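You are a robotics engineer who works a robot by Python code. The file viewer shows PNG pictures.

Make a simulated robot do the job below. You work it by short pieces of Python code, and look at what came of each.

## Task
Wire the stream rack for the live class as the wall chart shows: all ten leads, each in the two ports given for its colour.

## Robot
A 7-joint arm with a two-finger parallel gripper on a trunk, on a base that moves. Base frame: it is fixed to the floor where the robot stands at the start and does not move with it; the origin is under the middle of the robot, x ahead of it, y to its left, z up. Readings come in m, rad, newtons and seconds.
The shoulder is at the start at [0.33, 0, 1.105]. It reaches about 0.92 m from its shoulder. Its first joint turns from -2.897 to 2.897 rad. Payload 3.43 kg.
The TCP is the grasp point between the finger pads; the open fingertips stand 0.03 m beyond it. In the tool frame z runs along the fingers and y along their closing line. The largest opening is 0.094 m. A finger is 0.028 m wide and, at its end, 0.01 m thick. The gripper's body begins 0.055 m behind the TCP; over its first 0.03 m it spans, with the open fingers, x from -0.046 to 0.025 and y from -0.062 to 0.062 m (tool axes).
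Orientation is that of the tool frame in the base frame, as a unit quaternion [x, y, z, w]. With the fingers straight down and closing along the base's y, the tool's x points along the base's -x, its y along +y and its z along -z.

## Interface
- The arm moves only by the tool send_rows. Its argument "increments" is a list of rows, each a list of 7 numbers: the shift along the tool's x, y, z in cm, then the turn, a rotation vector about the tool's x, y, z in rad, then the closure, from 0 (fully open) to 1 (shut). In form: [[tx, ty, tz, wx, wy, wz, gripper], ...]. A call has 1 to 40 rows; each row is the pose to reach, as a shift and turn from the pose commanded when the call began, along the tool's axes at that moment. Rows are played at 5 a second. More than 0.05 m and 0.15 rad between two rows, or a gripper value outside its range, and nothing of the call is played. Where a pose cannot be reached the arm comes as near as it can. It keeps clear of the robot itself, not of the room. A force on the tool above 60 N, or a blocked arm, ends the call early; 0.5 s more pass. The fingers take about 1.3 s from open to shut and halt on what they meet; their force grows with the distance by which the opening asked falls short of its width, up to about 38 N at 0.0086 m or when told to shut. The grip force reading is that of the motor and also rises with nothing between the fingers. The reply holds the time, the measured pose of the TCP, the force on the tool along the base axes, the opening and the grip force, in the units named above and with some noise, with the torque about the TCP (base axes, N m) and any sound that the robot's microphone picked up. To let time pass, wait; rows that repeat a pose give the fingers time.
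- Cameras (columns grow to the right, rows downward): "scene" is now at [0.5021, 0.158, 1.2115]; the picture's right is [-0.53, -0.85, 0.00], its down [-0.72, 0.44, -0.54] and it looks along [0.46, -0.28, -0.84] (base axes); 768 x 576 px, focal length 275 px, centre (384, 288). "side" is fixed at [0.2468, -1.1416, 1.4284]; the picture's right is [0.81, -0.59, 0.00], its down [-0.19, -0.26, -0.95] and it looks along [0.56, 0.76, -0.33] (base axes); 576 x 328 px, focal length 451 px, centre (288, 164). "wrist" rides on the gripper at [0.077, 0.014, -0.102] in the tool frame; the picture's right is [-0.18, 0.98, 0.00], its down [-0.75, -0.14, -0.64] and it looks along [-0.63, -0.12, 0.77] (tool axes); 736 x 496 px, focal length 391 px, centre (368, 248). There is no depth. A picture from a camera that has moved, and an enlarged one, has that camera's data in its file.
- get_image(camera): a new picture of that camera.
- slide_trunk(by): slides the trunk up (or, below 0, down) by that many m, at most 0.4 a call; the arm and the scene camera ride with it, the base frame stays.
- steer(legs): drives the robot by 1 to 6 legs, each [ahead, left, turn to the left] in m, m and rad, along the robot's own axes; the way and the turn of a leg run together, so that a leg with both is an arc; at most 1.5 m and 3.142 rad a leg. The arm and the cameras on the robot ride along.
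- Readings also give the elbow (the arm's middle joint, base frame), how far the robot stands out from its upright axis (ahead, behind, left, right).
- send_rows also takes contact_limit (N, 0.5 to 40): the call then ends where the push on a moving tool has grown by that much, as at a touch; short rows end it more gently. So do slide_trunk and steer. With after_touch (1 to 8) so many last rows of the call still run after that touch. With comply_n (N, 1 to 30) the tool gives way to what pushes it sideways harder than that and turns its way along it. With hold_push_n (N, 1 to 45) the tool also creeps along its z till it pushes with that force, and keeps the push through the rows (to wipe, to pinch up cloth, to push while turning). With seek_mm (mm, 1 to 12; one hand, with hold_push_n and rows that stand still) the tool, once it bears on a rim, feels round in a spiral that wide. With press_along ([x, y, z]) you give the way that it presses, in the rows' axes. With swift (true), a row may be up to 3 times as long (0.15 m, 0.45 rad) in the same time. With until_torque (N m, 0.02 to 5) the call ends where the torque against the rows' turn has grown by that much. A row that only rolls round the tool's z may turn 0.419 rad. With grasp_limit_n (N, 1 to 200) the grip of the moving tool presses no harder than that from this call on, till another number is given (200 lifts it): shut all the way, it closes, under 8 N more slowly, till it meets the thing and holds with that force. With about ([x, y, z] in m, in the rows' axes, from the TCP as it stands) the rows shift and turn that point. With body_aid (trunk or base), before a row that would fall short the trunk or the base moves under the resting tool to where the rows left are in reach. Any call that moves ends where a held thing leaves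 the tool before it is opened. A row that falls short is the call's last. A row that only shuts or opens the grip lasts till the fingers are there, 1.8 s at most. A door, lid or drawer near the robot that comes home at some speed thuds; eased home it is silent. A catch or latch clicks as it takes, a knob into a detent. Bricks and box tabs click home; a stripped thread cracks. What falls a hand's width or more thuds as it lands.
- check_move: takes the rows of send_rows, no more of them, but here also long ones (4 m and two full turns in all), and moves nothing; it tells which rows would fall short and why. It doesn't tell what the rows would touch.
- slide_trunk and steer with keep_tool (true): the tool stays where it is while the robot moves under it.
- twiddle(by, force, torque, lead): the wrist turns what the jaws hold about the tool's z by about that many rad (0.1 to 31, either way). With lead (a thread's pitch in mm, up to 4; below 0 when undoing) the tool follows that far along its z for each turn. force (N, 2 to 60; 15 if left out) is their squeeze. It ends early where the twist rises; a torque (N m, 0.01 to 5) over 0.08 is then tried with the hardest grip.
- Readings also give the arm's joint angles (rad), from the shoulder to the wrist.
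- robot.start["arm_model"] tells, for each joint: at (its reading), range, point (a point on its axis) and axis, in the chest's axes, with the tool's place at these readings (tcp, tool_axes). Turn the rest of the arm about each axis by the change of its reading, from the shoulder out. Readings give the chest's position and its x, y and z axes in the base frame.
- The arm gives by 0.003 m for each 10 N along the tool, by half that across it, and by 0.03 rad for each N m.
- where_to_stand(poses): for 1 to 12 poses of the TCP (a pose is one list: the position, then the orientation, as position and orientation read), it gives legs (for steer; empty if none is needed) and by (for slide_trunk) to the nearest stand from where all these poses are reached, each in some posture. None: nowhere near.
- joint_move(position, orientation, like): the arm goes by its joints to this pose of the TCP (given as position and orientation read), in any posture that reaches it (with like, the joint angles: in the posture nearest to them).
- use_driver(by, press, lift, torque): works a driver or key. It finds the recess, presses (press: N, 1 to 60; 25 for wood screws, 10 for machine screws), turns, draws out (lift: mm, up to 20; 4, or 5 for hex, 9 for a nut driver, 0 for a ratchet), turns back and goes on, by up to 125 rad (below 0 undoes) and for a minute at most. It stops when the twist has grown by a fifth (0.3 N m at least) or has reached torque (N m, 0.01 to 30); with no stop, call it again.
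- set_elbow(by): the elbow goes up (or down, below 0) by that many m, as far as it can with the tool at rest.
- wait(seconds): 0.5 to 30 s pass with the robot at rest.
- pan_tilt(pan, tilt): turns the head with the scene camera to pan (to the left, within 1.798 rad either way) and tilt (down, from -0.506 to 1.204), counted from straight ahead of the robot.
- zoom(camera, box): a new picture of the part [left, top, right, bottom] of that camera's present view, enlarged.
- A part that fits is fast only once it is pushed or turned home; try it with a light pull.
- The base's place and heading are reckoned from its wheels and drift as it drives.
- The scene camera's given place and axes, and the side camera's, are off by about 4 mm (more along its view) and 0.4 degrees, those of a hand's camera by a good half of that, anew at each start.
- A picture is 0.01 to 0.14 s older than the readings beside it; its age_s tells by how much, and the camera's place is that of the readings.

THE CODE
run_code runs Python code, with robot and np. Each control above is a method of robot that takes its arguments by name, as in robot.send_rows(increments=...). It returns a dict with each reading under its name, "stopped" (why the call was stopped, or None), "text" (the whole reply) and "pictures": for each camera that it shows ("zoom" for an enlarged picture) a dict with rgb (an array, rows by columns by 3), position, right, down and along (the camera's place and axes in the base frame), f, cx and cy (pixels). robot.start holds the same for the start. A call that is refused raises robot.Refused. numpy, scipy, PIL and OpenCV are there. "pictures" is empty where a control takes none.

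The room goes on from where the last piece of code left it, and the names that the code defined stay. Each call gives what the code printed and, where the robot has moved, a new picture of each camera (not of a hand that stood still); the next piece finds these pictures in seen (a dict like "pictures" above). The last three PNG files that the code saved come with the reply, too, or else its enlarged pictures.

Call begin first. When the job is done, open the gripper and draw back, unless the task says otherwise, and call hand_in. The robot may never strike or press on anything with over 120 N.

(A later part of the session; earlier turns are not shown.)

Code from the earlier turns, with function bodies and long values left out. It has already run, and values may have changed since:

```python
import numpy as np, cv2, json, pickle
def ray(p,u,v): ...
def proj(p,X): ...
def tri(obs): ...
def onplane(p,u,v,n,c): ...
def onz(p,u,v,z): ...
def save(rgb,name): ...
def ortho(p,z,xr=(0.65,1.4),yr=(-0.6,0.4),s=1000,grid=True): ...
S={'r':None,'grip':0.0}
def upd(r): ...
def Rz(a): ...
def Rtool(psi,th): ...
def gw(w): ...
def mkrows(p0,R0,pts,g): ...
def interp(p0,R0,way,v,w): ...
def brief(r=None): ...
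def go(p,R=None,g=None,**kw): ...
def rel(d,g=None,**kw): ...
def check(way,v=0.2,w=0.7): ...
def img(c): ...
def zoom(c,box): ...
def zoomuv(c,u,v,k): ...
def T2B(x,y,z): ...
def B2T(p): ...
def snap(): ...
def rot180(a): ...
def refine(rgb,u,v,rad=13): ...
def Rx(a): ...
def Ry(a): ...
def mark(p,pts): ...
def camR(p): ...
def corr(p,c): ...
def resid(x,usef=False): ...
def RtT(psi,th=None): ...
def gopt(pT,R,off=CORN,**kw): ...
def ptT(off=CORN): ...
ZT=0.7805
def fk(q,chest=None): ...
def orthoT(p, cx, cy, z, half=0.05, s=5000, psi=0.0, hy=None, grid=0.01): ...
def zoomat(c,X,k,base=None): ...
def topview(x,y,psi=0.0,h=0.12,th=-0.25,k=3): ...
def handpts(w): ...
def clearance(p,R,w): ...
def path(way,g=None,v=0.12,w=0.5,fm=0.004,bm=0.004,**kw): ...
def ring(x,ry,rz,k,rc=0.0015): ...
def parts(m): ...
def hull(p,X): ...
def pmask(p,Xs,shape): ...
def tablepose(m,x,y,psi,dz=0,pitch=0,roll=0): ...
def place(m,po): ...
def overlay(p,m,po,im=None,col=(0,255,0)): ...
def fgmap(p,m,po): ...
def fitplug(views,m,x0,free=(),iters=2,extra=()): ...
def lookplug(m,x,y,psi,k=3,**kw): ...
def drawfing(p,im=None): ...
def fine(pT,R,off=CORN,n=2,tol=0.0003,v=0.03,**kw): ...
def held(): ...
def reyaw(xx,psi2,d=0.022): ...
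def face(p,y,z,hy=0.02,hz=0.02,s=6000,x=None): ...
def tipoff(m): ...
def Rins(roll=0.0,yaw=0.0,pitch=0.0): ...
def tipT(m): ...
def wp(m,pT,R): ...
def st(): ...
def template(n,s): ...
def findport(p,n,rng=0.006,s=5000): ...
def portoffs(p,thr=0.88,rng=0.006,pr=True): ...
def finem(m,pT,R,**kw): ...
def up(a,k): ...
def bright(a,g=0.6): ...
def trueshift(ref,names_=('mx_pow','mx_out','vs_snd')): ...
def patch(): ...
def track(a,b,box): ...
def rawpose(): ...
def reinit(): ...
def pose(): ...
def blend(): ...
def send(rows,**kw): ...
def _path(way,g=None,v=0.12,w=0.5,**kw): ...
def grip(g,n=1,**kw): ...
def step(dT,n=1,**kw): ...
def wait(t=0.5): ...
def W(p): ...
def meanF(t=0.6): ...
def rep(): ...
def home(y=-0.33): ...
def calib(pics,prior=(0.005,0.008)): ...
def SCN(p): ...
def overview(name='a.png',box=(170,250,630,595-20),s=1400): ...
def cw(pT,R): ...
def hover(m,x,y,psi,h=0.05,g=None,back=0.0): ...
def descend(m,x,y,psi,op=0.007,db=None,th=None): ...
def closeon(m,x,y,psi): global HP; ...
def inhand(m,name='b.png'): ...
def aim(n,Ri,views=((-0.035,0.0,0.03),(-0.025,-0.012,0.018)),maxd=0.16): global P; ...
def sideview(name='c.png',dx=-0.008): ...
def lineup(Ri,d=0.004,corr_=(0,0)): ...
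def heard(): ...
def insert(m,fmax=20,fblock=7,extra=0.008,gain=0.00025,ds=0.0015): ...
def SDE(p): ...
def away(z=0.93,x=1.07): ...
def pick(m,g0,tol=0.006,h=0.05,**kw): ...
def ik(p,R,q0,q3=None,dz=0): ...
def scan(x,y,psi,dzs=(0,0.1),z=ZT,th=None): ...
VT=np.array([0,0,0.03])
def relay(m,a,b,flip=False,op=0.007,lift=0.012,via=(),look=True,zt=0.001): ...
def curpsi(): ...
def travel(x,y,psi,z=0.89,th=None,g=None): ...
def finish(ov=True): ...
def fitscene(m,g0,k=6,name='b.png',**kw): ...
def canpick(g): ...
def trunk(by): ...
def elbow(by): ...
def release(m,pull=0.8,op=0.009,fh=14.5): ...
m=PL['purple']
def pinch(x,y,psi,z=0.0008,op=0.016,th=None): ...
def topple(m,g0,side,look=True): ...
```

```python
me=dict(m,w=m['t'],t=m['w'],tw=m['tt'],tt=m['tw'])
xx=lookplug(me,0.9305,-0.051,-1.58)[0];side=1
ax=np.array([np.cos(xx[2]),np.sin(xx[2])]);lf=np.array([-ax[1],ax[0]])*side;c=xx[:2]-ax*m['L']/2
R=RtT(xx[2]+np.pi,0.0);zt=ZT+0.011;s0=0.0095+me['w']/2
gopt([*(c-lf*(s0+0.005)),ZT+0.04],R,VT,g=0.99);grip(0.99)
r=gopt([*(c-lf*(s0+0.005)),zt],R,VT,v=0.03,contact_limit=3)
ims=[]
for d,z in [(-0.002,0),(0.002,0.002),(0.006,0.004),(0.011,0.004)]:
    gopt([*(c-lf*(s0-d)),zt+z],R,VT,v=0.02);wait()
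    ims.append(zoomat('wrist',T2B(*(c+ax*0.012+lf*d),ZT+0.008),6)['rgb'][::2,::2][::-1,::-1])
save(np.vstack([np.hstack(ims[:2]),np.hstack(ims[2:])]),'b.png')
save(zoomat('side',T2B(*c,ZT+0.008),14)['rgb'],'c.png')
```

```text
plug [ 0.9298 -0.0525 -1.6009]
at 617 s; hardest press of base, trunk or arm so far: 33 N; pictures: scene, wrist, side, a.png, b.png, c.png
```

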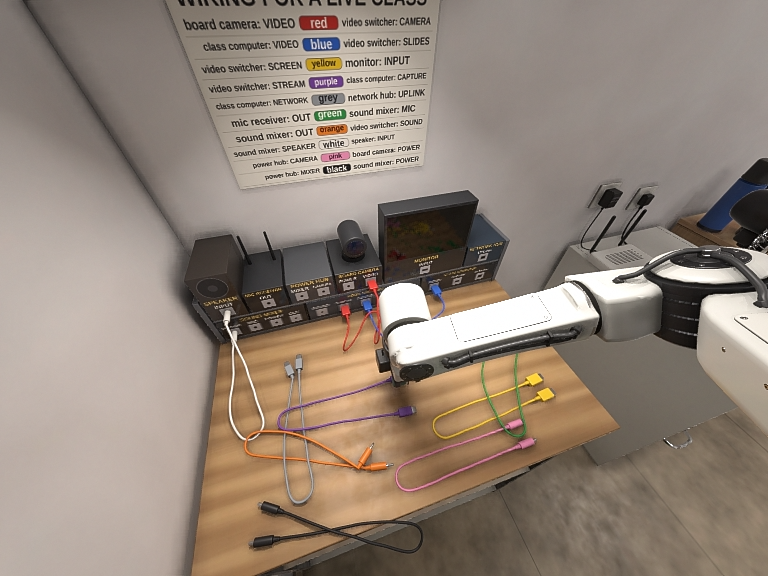

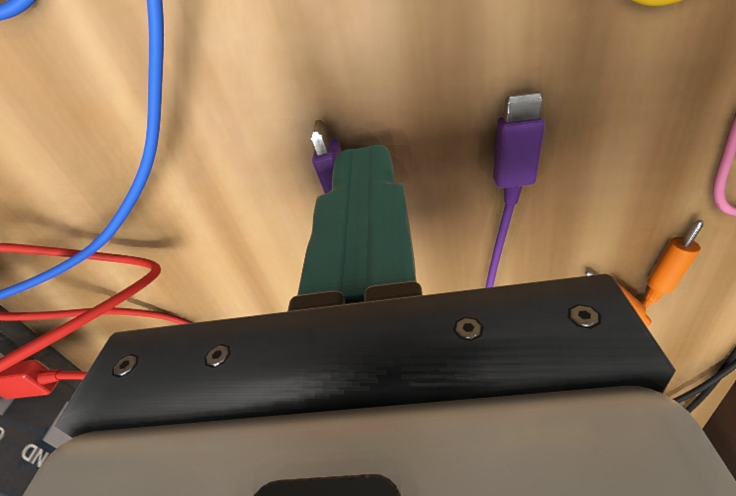

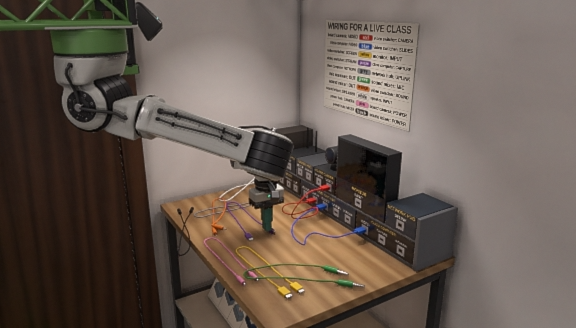

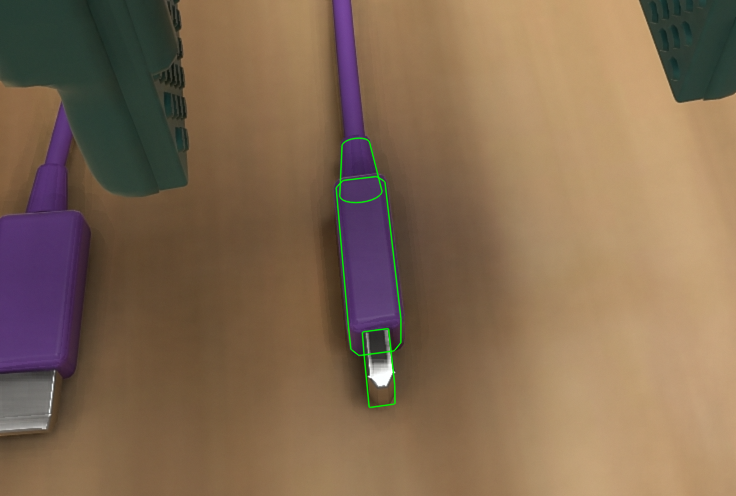

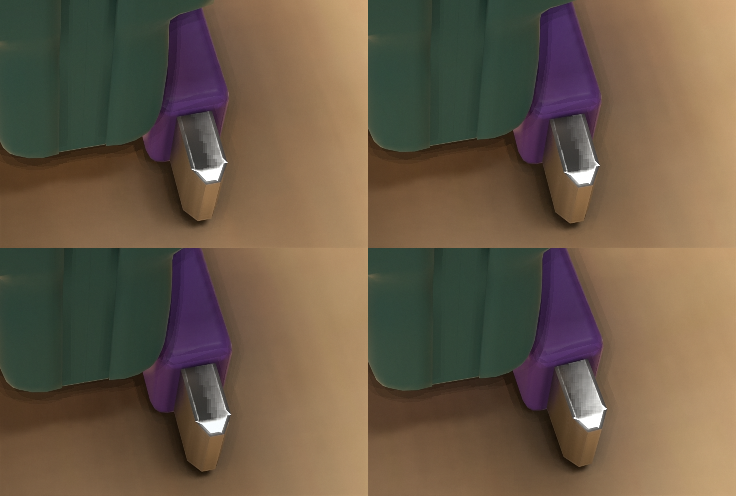

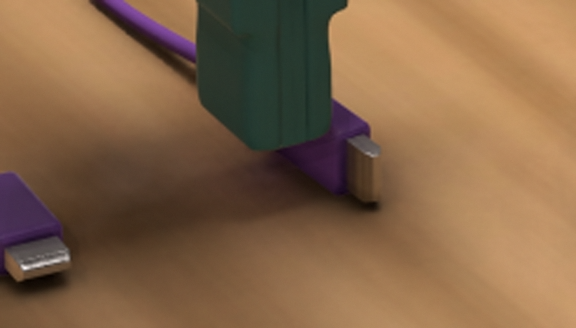

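```python
def topple2(m,g0,side):
    me=dict(m,w=m['t'],t=m['w'],tw=m['tt'],tt=m['tw'])
    xx=lookplug(me,*g0)[0]
    ax=np.array([np.cos(xx[2]),np.sin(xx[2])]);lf=np.array([-ax[1],ax[0]])*side;c=xx[:2]-ax*m['L']/2
    h=xx[2]+np.pi*np.round((curpsi()-xx[2])/np.pi);R=RtT(h,0.0);H=me['t'];op=0.04
    e=me['w']/2-0.003-op/2
    S['hold']=True
    gopt([*(c+lf*e),ZT+H+0.008],R,VT,g=gw(op),v=0.06);grip(gw(op))
    r=gopt([*(c+lf*e),ZT+H-0.004],R,VT,v=0.005,contact_limit=2);z0=ptT(VT)[2];print('top',z0-ZT,bool(r['stopped']),r['contact_force'])
    ims=[]
    for a in np.radians([15,30,45,60]):
        d=H*np.sin(a)+0.003*(1-np.cos(a));dz=H*(np.cos(a)-1)+0.003*np.sin(a)
        gopt([*(c+lf*(e+d)),z0+dz-0.0003],R,VT,v=0.015,contact_limit=6)
        ims.append(zoomat('wrist',T2B(*(c+ax*0.012+lf*0.005),ZT+0.008),6)['rgb'][::2,::2][::-1,::-1])
    save(np.vstack([np.hstack(ims[:2]),np.hstack(ims[2:])]),'c.png');S['hold']=False
    step([0,0,0.015],3);gopt([*(c+lf*0.008),ZT+0.085],R,VT,g=gw(0.06));wait()
    z=W(img('wrist'));save(orthoT(z,*c,ZT+0.007,0.05,5000,hy=0.06),'b.png')
step([-0.004,0,0]);gopt([0.945,-0.038,ZT+0.085],R,VT,fm=0);grip(gw(0.06));wait()
topple2(m,(0.9445,-0.052,-1.56),+1)
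```

```text
plug [ 0.9438 -0.0543 -1.5316]
top 0.014499999999999957 True [-0.6, 0.7, 0.7]
at 631 s; hardest press of base, trunk or arm so far: 33 N; pictures: scene, wrist, side, a.png, c.png, b.png
```

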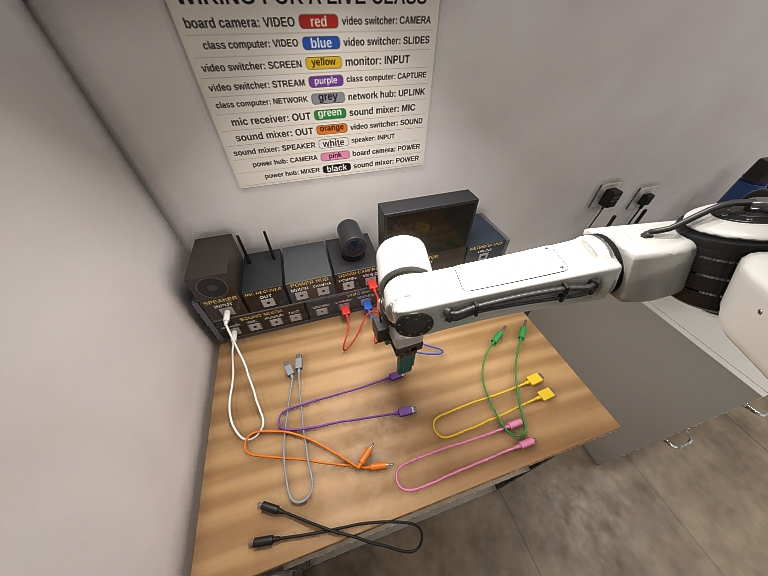

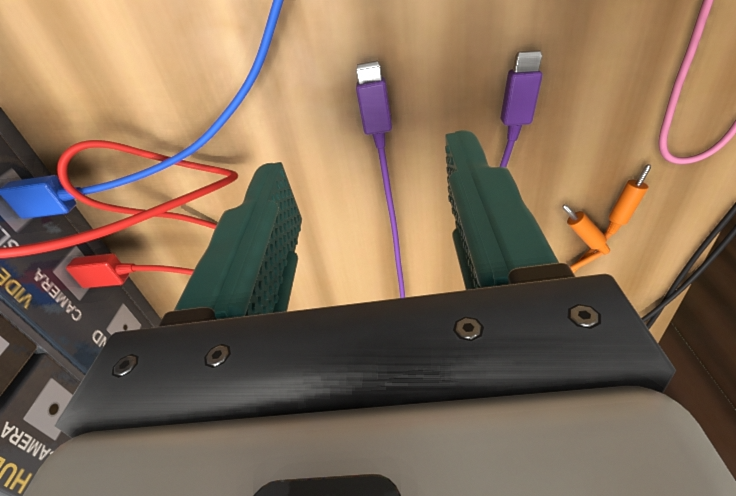

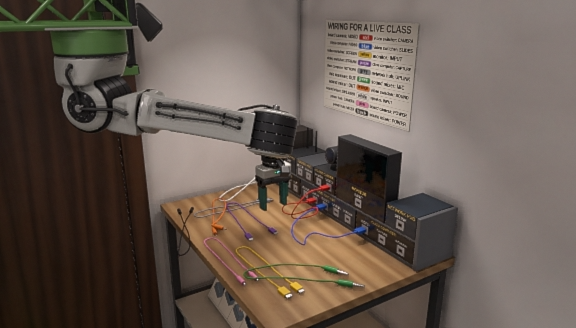

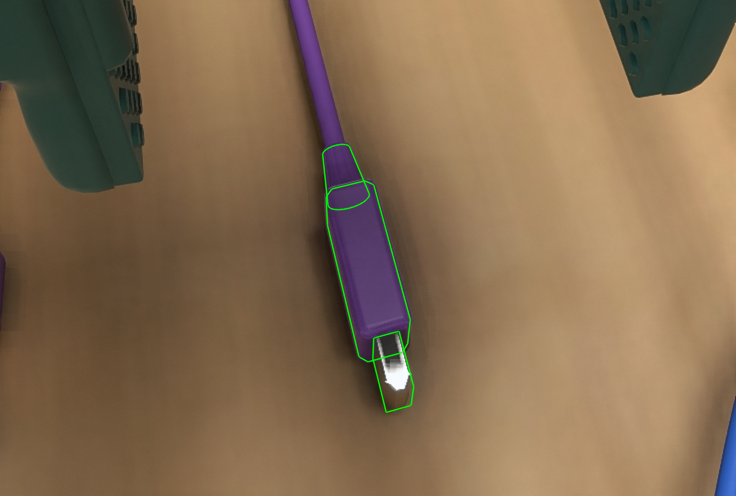

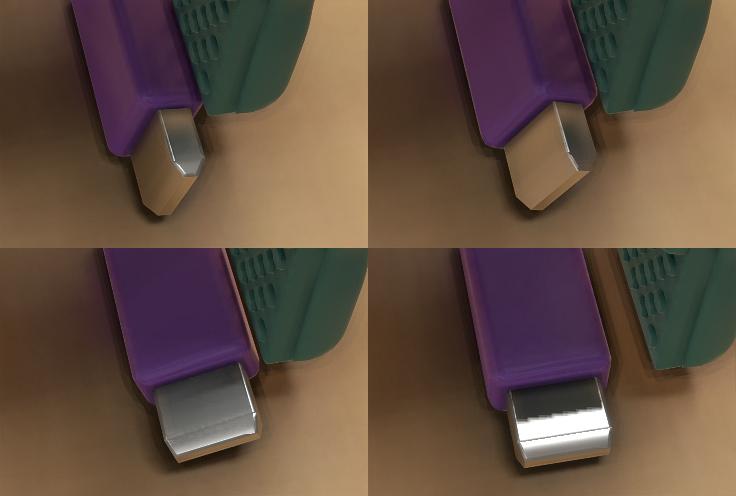

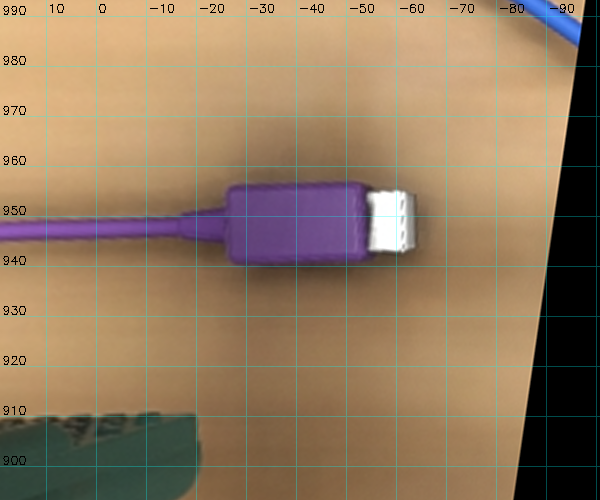

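```python
m['w']=0.0155
g0=(0.949,-0.050,-1.54)
gopt([0.95,-0.03,0.89],pose()[1]);travel(*g0)
pick(m,g0,db=0.027)
Ri=Rins(0)
path([wp(m,[0.97,-0.08,0.86],Rins(0,-1.1)),wp(m,[1.05,-0.14,0.875],Rins(0,-0.4)),wp(m,[1.10,-0.14,0.855],Ri)],v=0.08)
aim('vs_str',Ri);lineup(Ri,0.004,(-0.0003,0.0005));sideview();st();z=inhand(m)
```

```text
plug [ 0.9484 -0.0496 -1.5486]
touch [-0.   0.   0.5] [-1.8, -0.3, 1.7] True
w 0.0145 gf 37.8 F [0.0, 1.2, 0.9]
in hand [-0.0125  0.      0.0368]
{'vs_scr': (-1.6, 1.8), 'cc_cap': (-0.8, 2.1)}
{'vs_scr': (-1.1, 1.1), 'cc_cap': (-1.8, 1.4)}
port offset [-1.4  1.2]
F0 [ 0.0716  0.0968 -0.19  ]
elbowT [ 0.7844 -0.326   1.1819] chest z 1.2448
at 658 s; hardest press of base, trunk or arm so far: 33 N; pictures: scene, wrist, side, a.png, c.png, b.png
```

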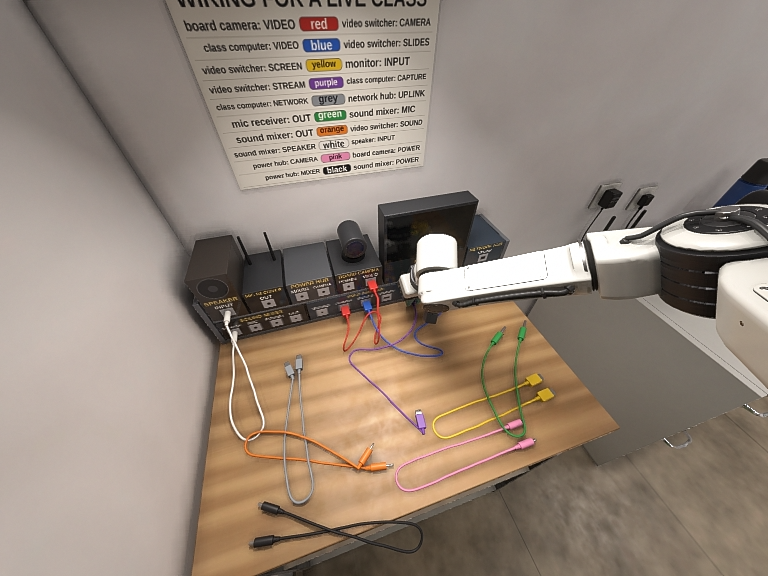

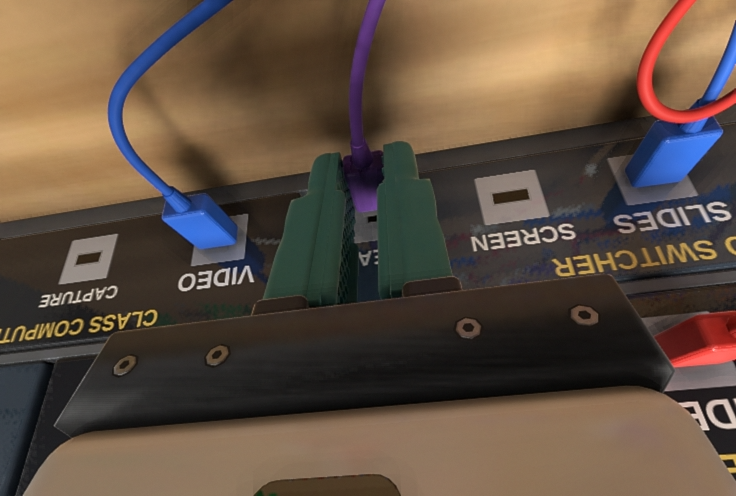

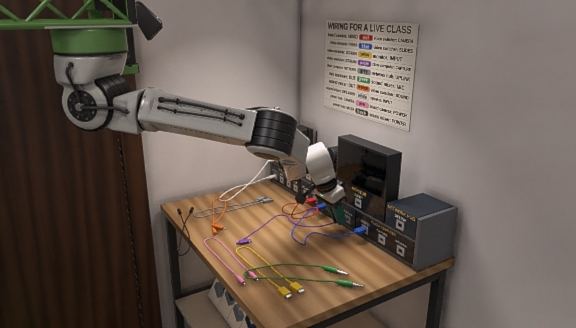

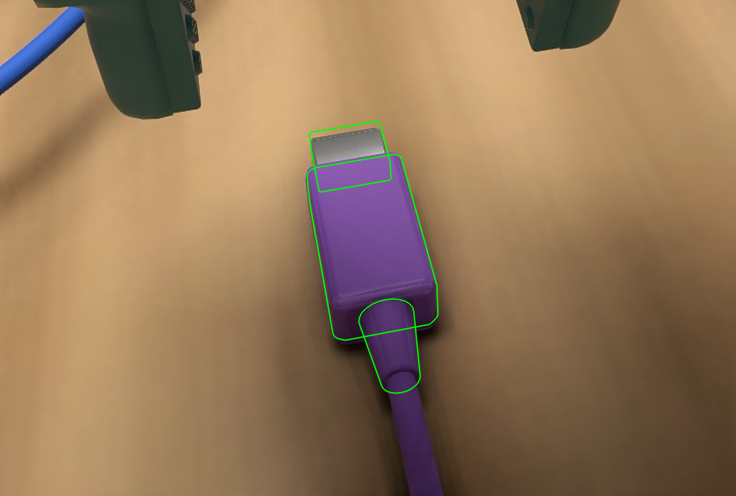

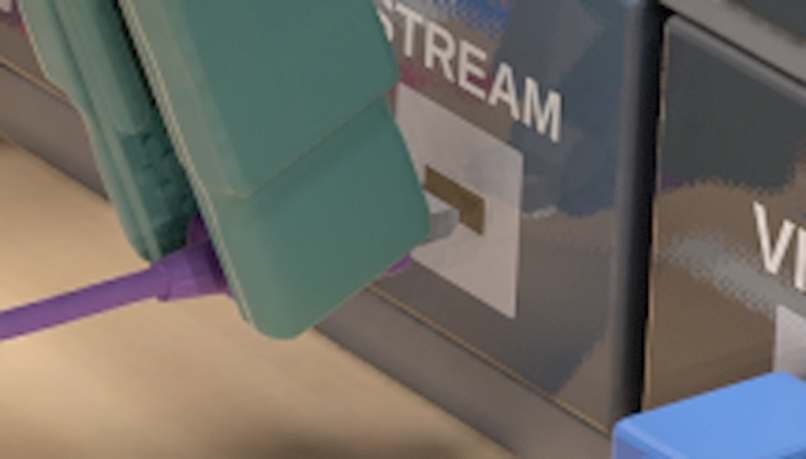

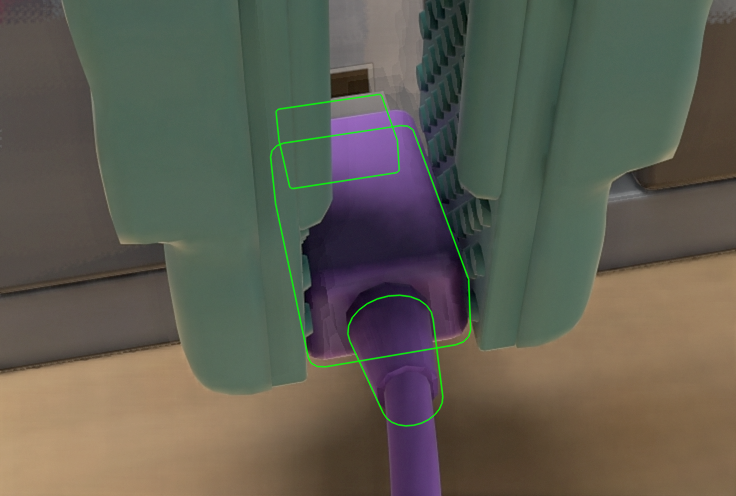

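```python
step([0,0.0006,-0.0008]);finish()
```

```text
[-2.5  0.3 -0.3] [-0.1 -0.2 -0. ] 
[-1.   0.3 -0.3] [-0.3 -0.2 -0.3] 
[ 0.5  0.3 -0.3] [-0.8  0.5  1.3] 
[2.  0.3 0. ] [-3.1  0.1  1.9] 
[3.5 0.3 0.5] [-5.4  0.   0.9] 
[5.  0.3 0.7] [-6.4  2.   0.5] 
[6.5 0.8 0.7] [-9.   0.9  1.5] 
[8.  0.9 0.8] [-11.    0.3   1.7] 
[9.5 0.9 1. ] [-9.2 -0.5  1. ] 
[11.   0.9  1. ] [-9.   0.3  1.3] heard: snap
snap
home [12.   0.9  1. ] [-9.3 -0.5  1.2] []
home [13.   0.9  1. ] [-14.5  -1.    2.7] []
home [14.   0.9  1. ] [-14.8  -0.1   2.4] []
pull [ 2.2 -0.6 -1.7] at [8.  0.9 1. ] []
at 685 s; hardest press of base, trunk or arm so far: 33 N; pictures: scene, wrist, side, c.png, a.png
```

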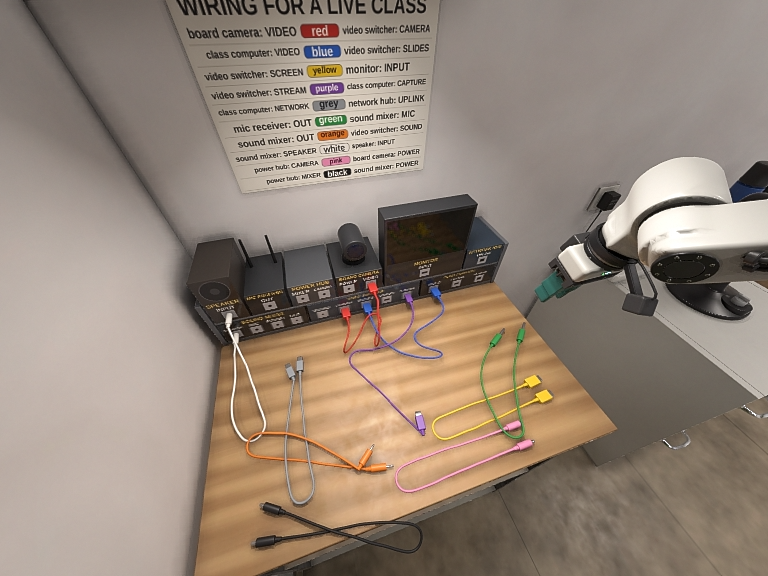

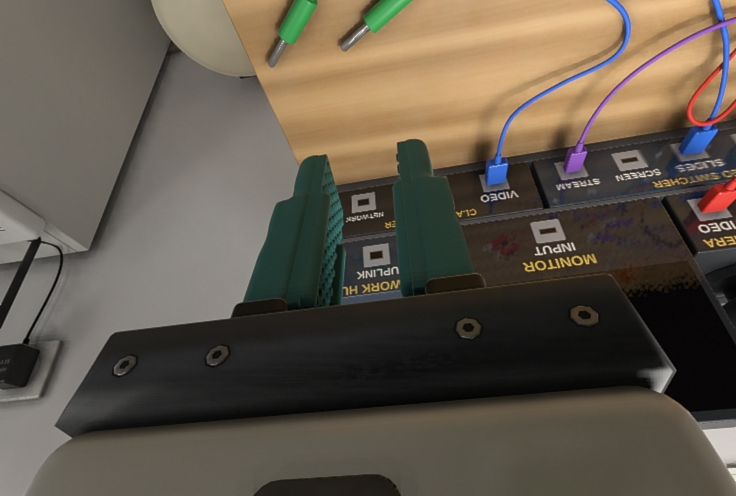

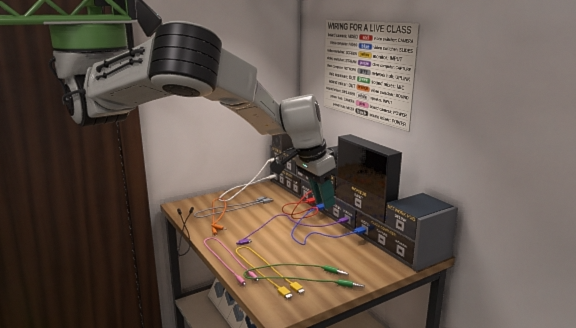

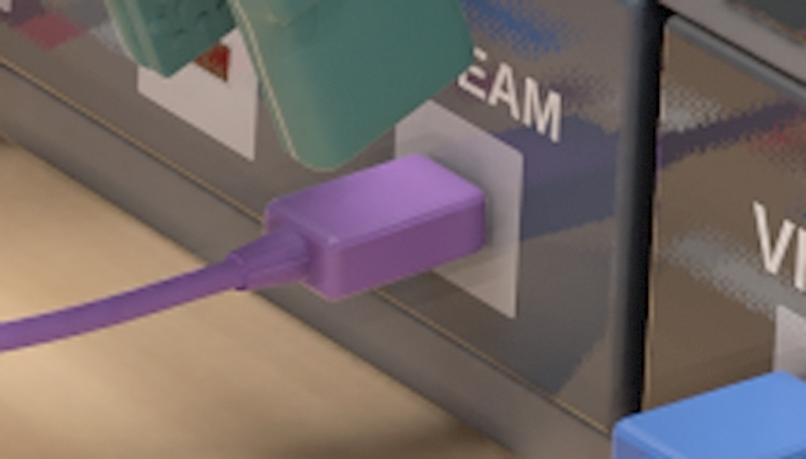

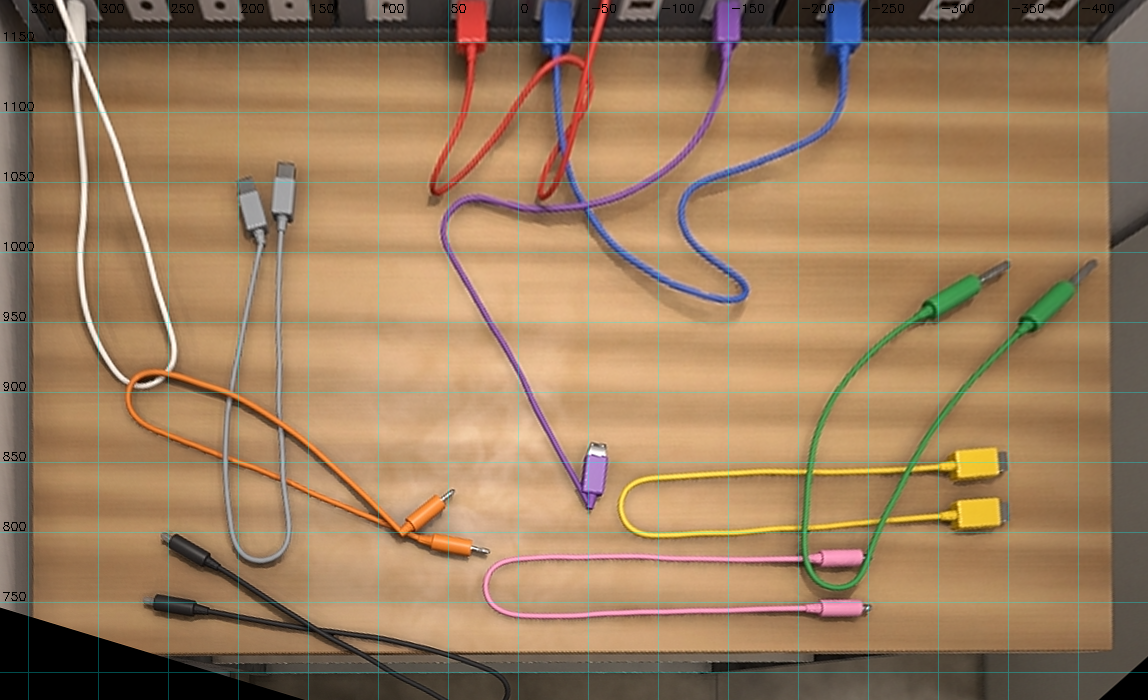

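```python
z=topview(0.845,-0.053,psi=-0.1,th=-0.25,k=3);save(orthoT(z,0.845,-0.05,ZT+0.006,0.04,8000),'b.png')
xx,(mm,po)=fitplug([z],m,(0.853,-0.056,-0.1));print(xx);save(rot180(overlay(z,mm,po)),'a.png')
save(zoomat('side',T2B(0.84,-0.05,ZT+0.008),14)['rgb'],'c.png')
```

```text
tcp [ 0.872  -0.0536  0.8817] elbow [0.7562, -0.4009, 1.2435] q [ 0.75  1.58 -2.08  2.13  1.57 -1.17  1.44] None
[ 0.8537 -0.059  -0.1352]
at 688 s; hardest press of base, trunk or arm so far: 33 N; pictures: scene, wrist, side, b.png, a.png, c.png
```

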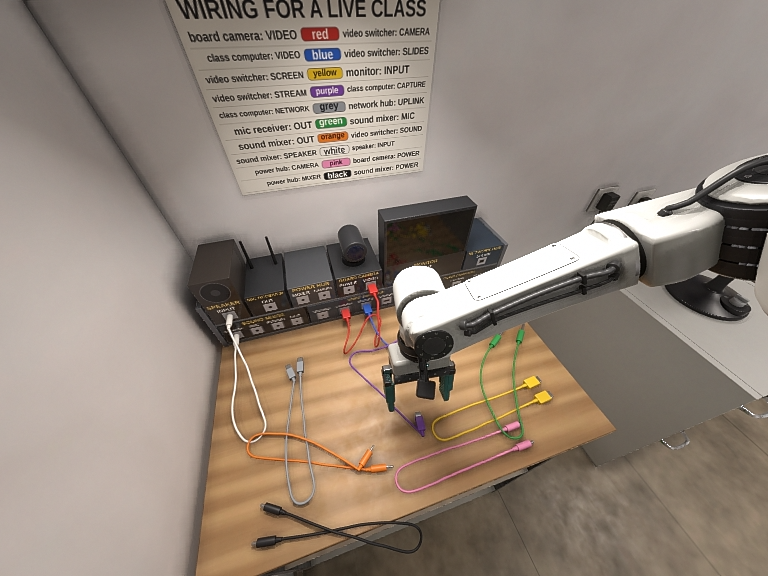

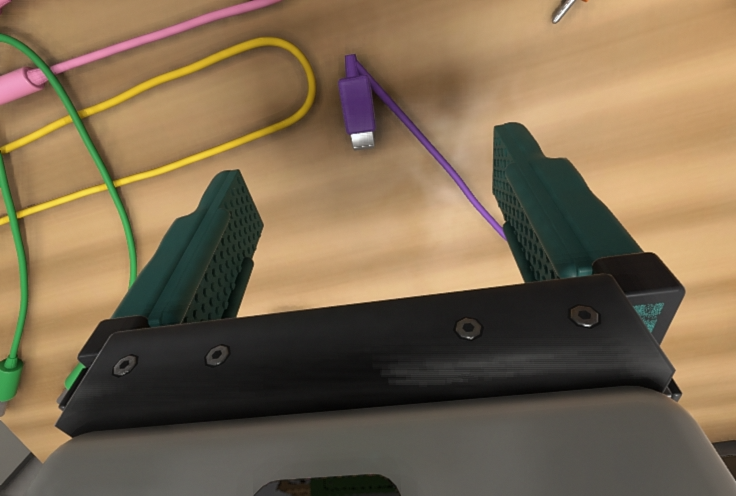

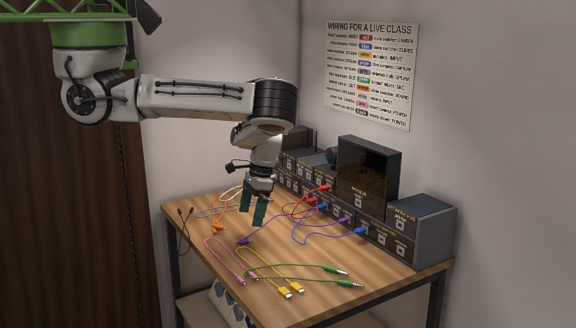

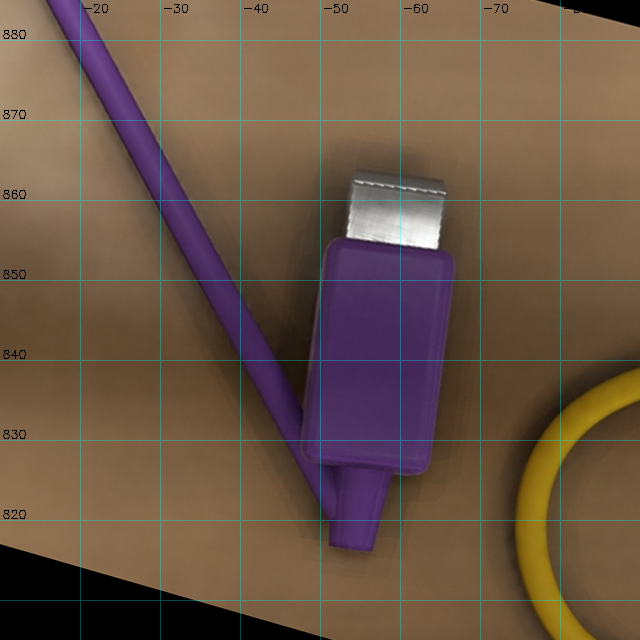

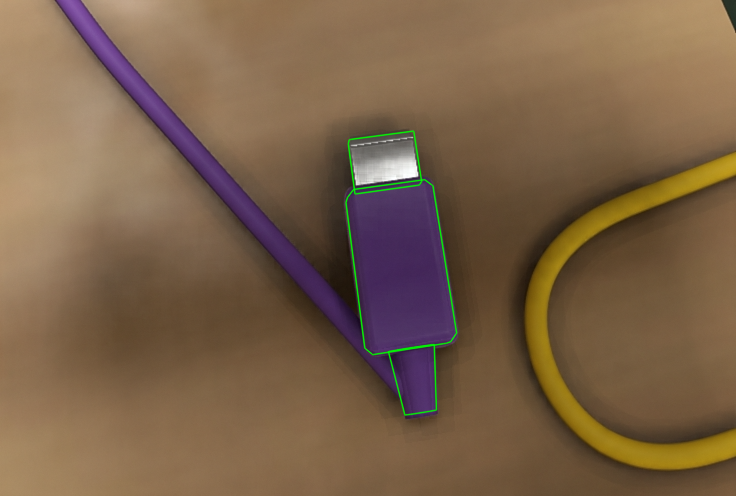

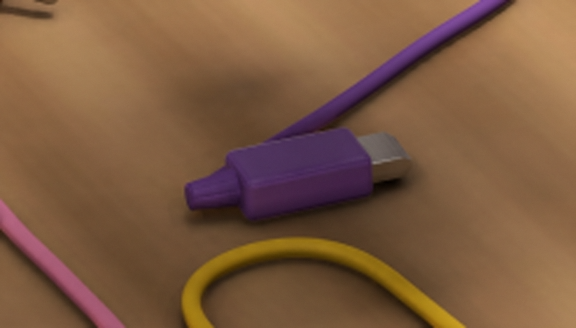

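```python
FC=np.array([-0.014,0,0.03])
def frontrelay(m,a,b,th=-0.25,ahead=0.008,op=0.007,lift=0.02,via=()):
    f=lambda q:np.array(q[:2])+ahead*np.array([np.cos(q[2]),np.sin(q[2])])
    R=RtT(a[2],th);S['hold']=True
    gopt([*f(a),ZT+0.025],R,FC,g=gw(m['w']+op),v=0.08);grip(S['grip'])
    r=gopt([*f(a),ZT+0.0005],R,FC,v=0.015,contact_limit=2.5,fm=-1);z0=ptT(FC)[2];print('down',z0-ZT,bool(r['stopped']))
    if z0-ZT>0.004: S['hold']=False;raise Exception('early touch')
    r=grip(1.0,2);print('w',r['gripper_width'])
    way=[(T2B(*f(q),z0+lift)-RtT(q[2],th)@FC,RtT(q[2],th)) for q in [a,*via,b]]
    path(way,v=0.06,fm=-1);R2=way[-1][1]
    gopt([*f(b),z0],R2,FC,v=0.02,contact_limit=2.5,fm=-1)
    grip(gw(m['w']+0.012),2);S['hold']=False
    gopt([*f(b),ZT+0.03],R2,FC,fm=-1,v=0.05);gopt([*f(b),ZT+0.08],R2,FC,g=gw(0.06));wait()
    z=W(img('wrist'));save(orthoT(z,*b[:2],ZT+0.007,0.05,5000,hy=0.06),'b.png')
frontrelay(m,xx,(0.905,-0.15,-1.45))
```

```text
down 0.000500000000000056 True
w 0.0148
at 702 s; hardest press of base, trunk or arm so far: 33 N; pictures: scene, wrist, side, b.png
```

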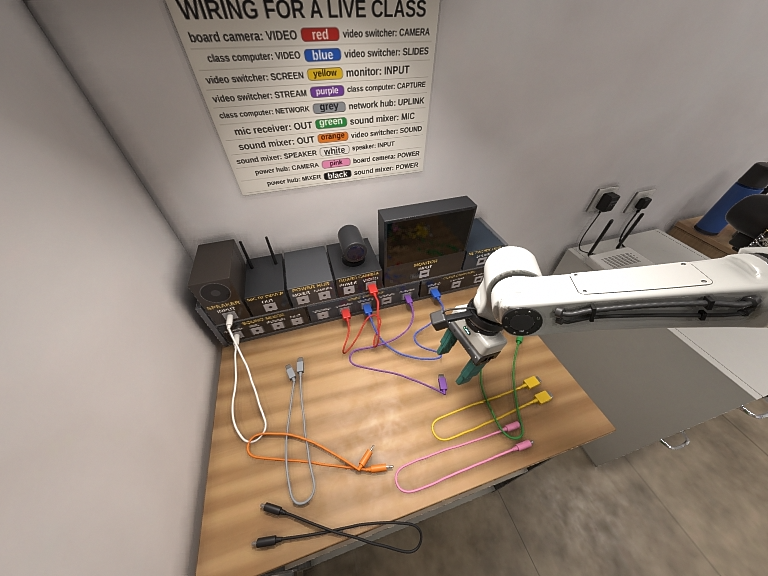

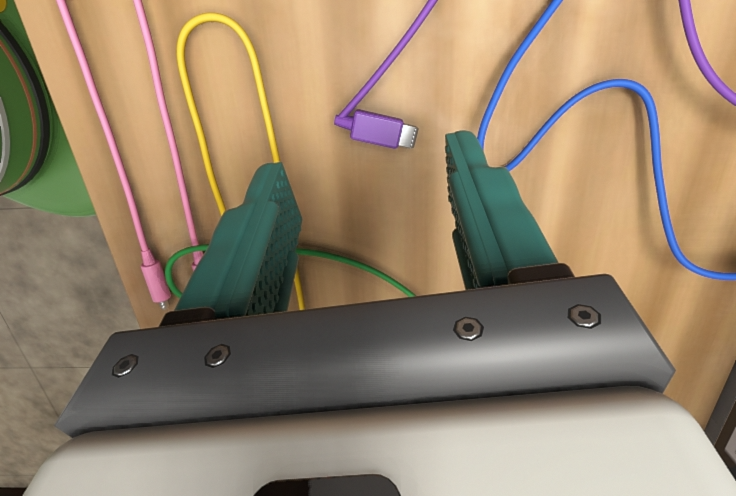

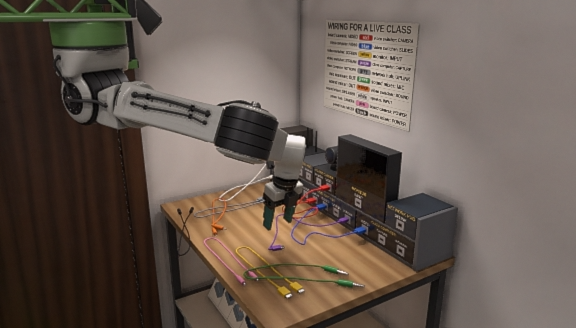

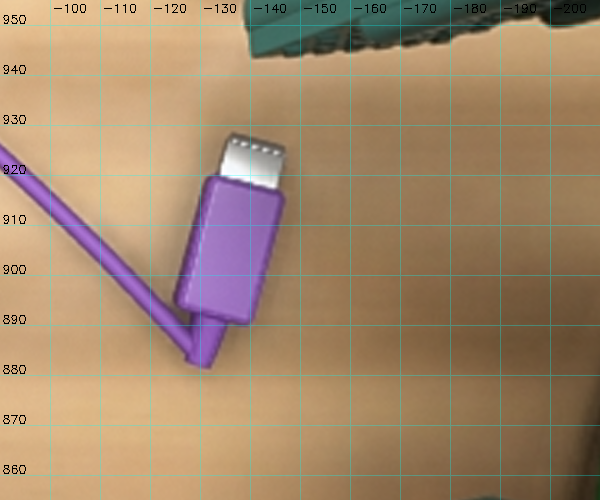

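```python
z=topview(0.91,-0.137,psi=-0.25,th=-0.25,k=3)
xx,(mm,po)=fitplug([z],m,(0.9175,-0.139,-0.25));print(xx);save(rot180(overlay(z,mm,po)),'a.png')
J=xx[:2]-0.037*np.array([np.cos(xx[2]),np.sin(xx[2])])+[-0.002,-0.006];print(J)
fr=lambda ps:(*(J+0.037*np.array([np.cos(ps),np.sin(ps)])),ps)
frontrelay(m,xx,fr(-1.5),lift=0.005,via=[fr(-0.7),fr(-1.2),fr(-1.8)])
```

```text
tcp [ 0.9354 -0.1423  0.8828] elbow [0.7213, -0.4344, 1.2329] q [ 0.88  1.56 -2.    1.92  1.67 -1.25  1.24] None
[ 0.9181 -0.1399 -0.2629]
[ 0.8804 -0.1363]
down 0.000500000000000056 False
w 0.0147
at 723 s; hardest press of base, trunk or arm so far: 33 N; pictures: scene, wrist, side, a.png, b.png
```

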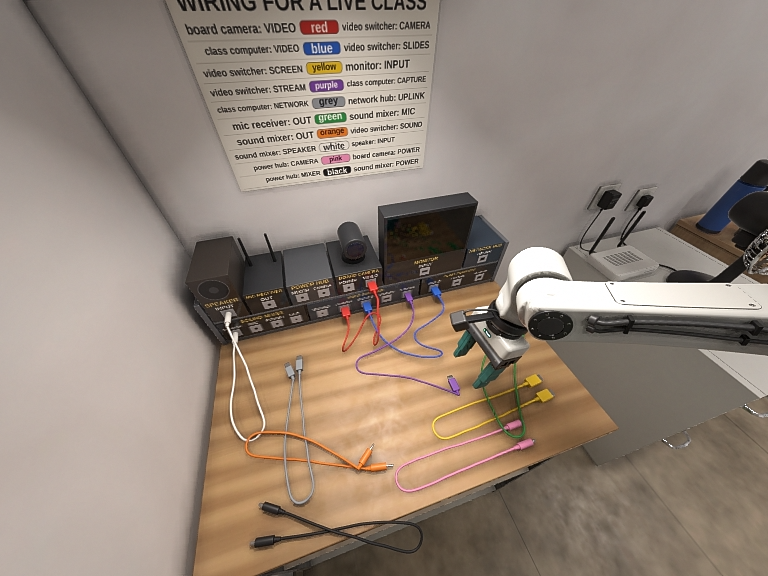

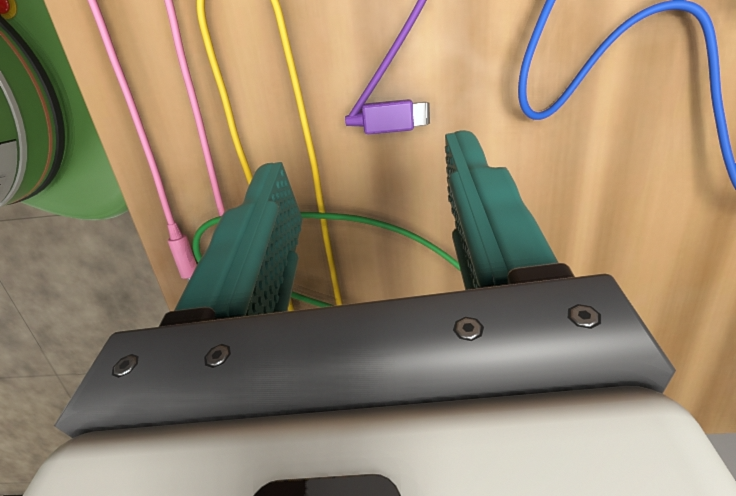

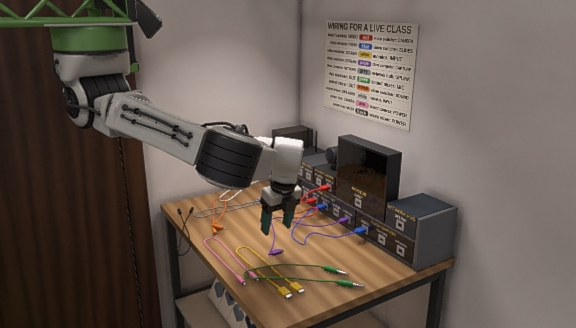

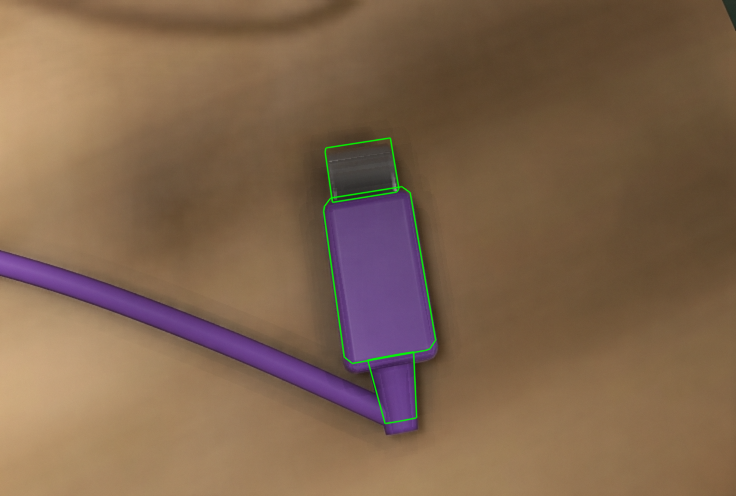

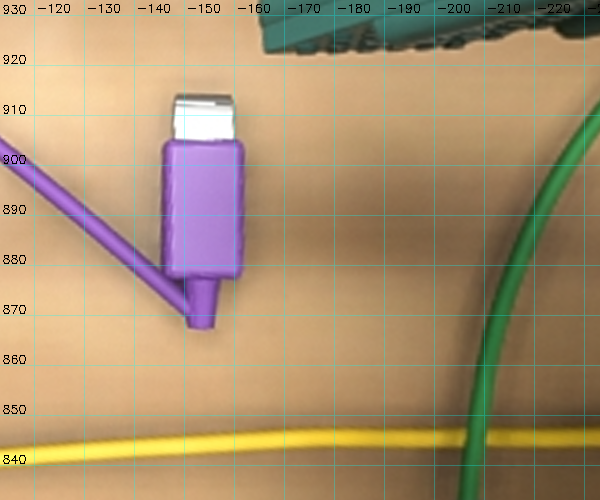

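```python
z=zoomat('wrist',T2B(0.892,-0.154,ZT+0.005),3)
xx,(mm,po)=fitplug([z],m,(0.905,-0.154,-0.02));print(xx)
gopt([0.9,-0.15,0.89],pose()[1]);travel(0.92,-0.15,0.5,th=0.1);travel(0.9,-0.15,2.0,th=0.1)
def RF(ps,th=0.25): return RtT(ps+np.pi,th)
f=lambda q:np.array(q[:2])+0.008*np.array([np.cos(q[2]),np.sin(q[2])])
print(check([cw([*f(xx),ZT+0.07],RF(xx[2])),cw([*f(xx),ZT],RF(xx[2]))]))
gopt([*f(xx),ZT+0.075],RF(xx[2]),g=gw(0.05));gopt([*f(xx),ZT+0.07],RF(xx[2]));wait();brief()
x2,z=lookplug(m,*xx)
```

```text
[ 0.9052 -0.1544 -0.0194]
every row is in reach
p [ 0.8887 -0.2346  0.8831] F [-0.3, -0.1, -0.3] M [0.01, 0.03, -0.01] w 0.05 gf 0.0 q [ 0.86  1.73 -2.13  2.03  1.72 -1.12 -2.08] stop None mean force: [-0.3, -0.26, -0.14] | hardest press of base, trunk or arm so far: 33 N | stops so far: 1
plug [ 0.9084 -0.1549 -0.0198]
at 734 s; hardest press of base, trunk or arm so far: 33 N; pictures: scene, wrist, side, a.png
```

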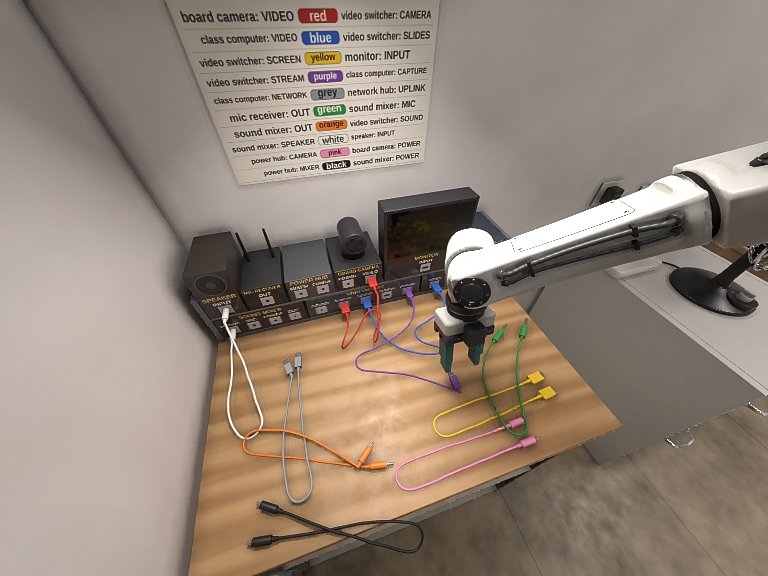

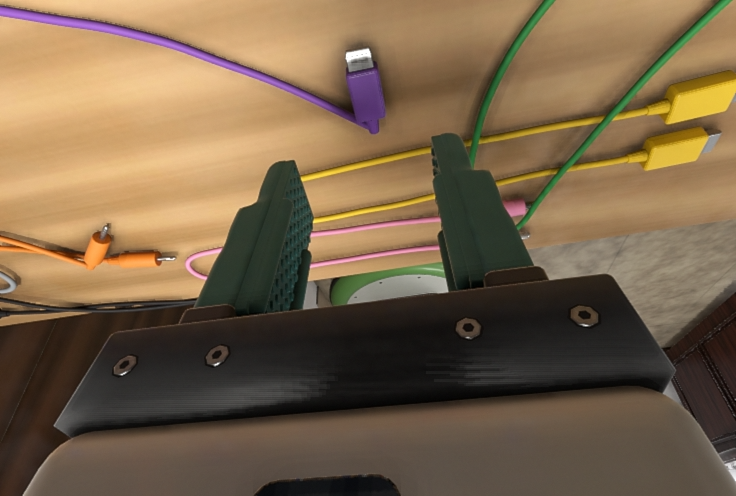

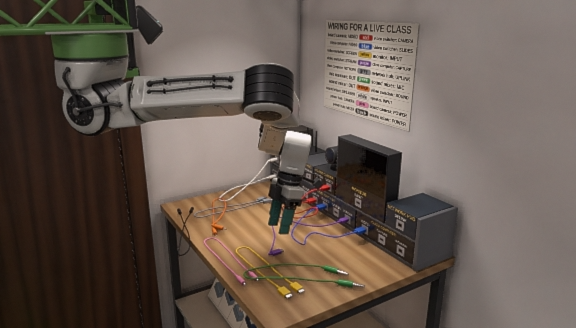

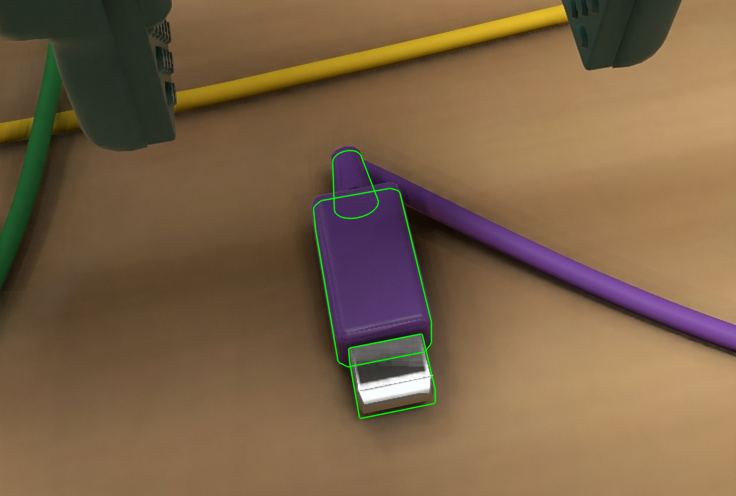

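```python
a=x2;S['hold']=True
gopt([*f(a),ZT+0.025],RF(a[2]),g=gw(m['w']+0.007),v=0.08);grip(S['grip'])
r=gopt([*f(a),ZT+0.0005],RF(a[2]),v=0.015,contact_limit=2.5,fm=-1);z0=ptT()[2];print(z0-ZT)
r=grip(1.0,2);print(r['gripper_width'])
J=a[:2]-0.037*np.array([np.cos(a[2]),np.sin(a[2])])
def jw(J,ps,h): return cw([*(np.array(J)+0.045*np.array([np.cos(ps),np.sin(ps)])),z0+h],RF(ps))
ims=[]
for ps in(a[2],-0.8,-1.6,-2.3,-3.0):
    path([jw(J,ps,0.03)],v=0.06,fm=-1);wait()
    if ps<-0.5: ims.append(SCN(zoomat('scene',T2B(J[0]+0.01,J[1]+0.02,ZT+0.03),7))['rgb'][::2,::2] if 0 else rot180(zoomat('wrist',T2B(*J,ZT+0.034),2)['rgb'])[::2,::2])
save(np.vstack([np.hstack(ims[:2]),np.hstack(ims[2:])]),'b.png')
save(zoomat('side',T2B(*J,ZT+0.03),7)['rgb'],'c.png')
```

```text
0.000500000000000056
0.0151
at 750 s; hardest press of base, trunk or arm so far: 33 N; pictures: scene, wrist, side, b.png, c.png
```

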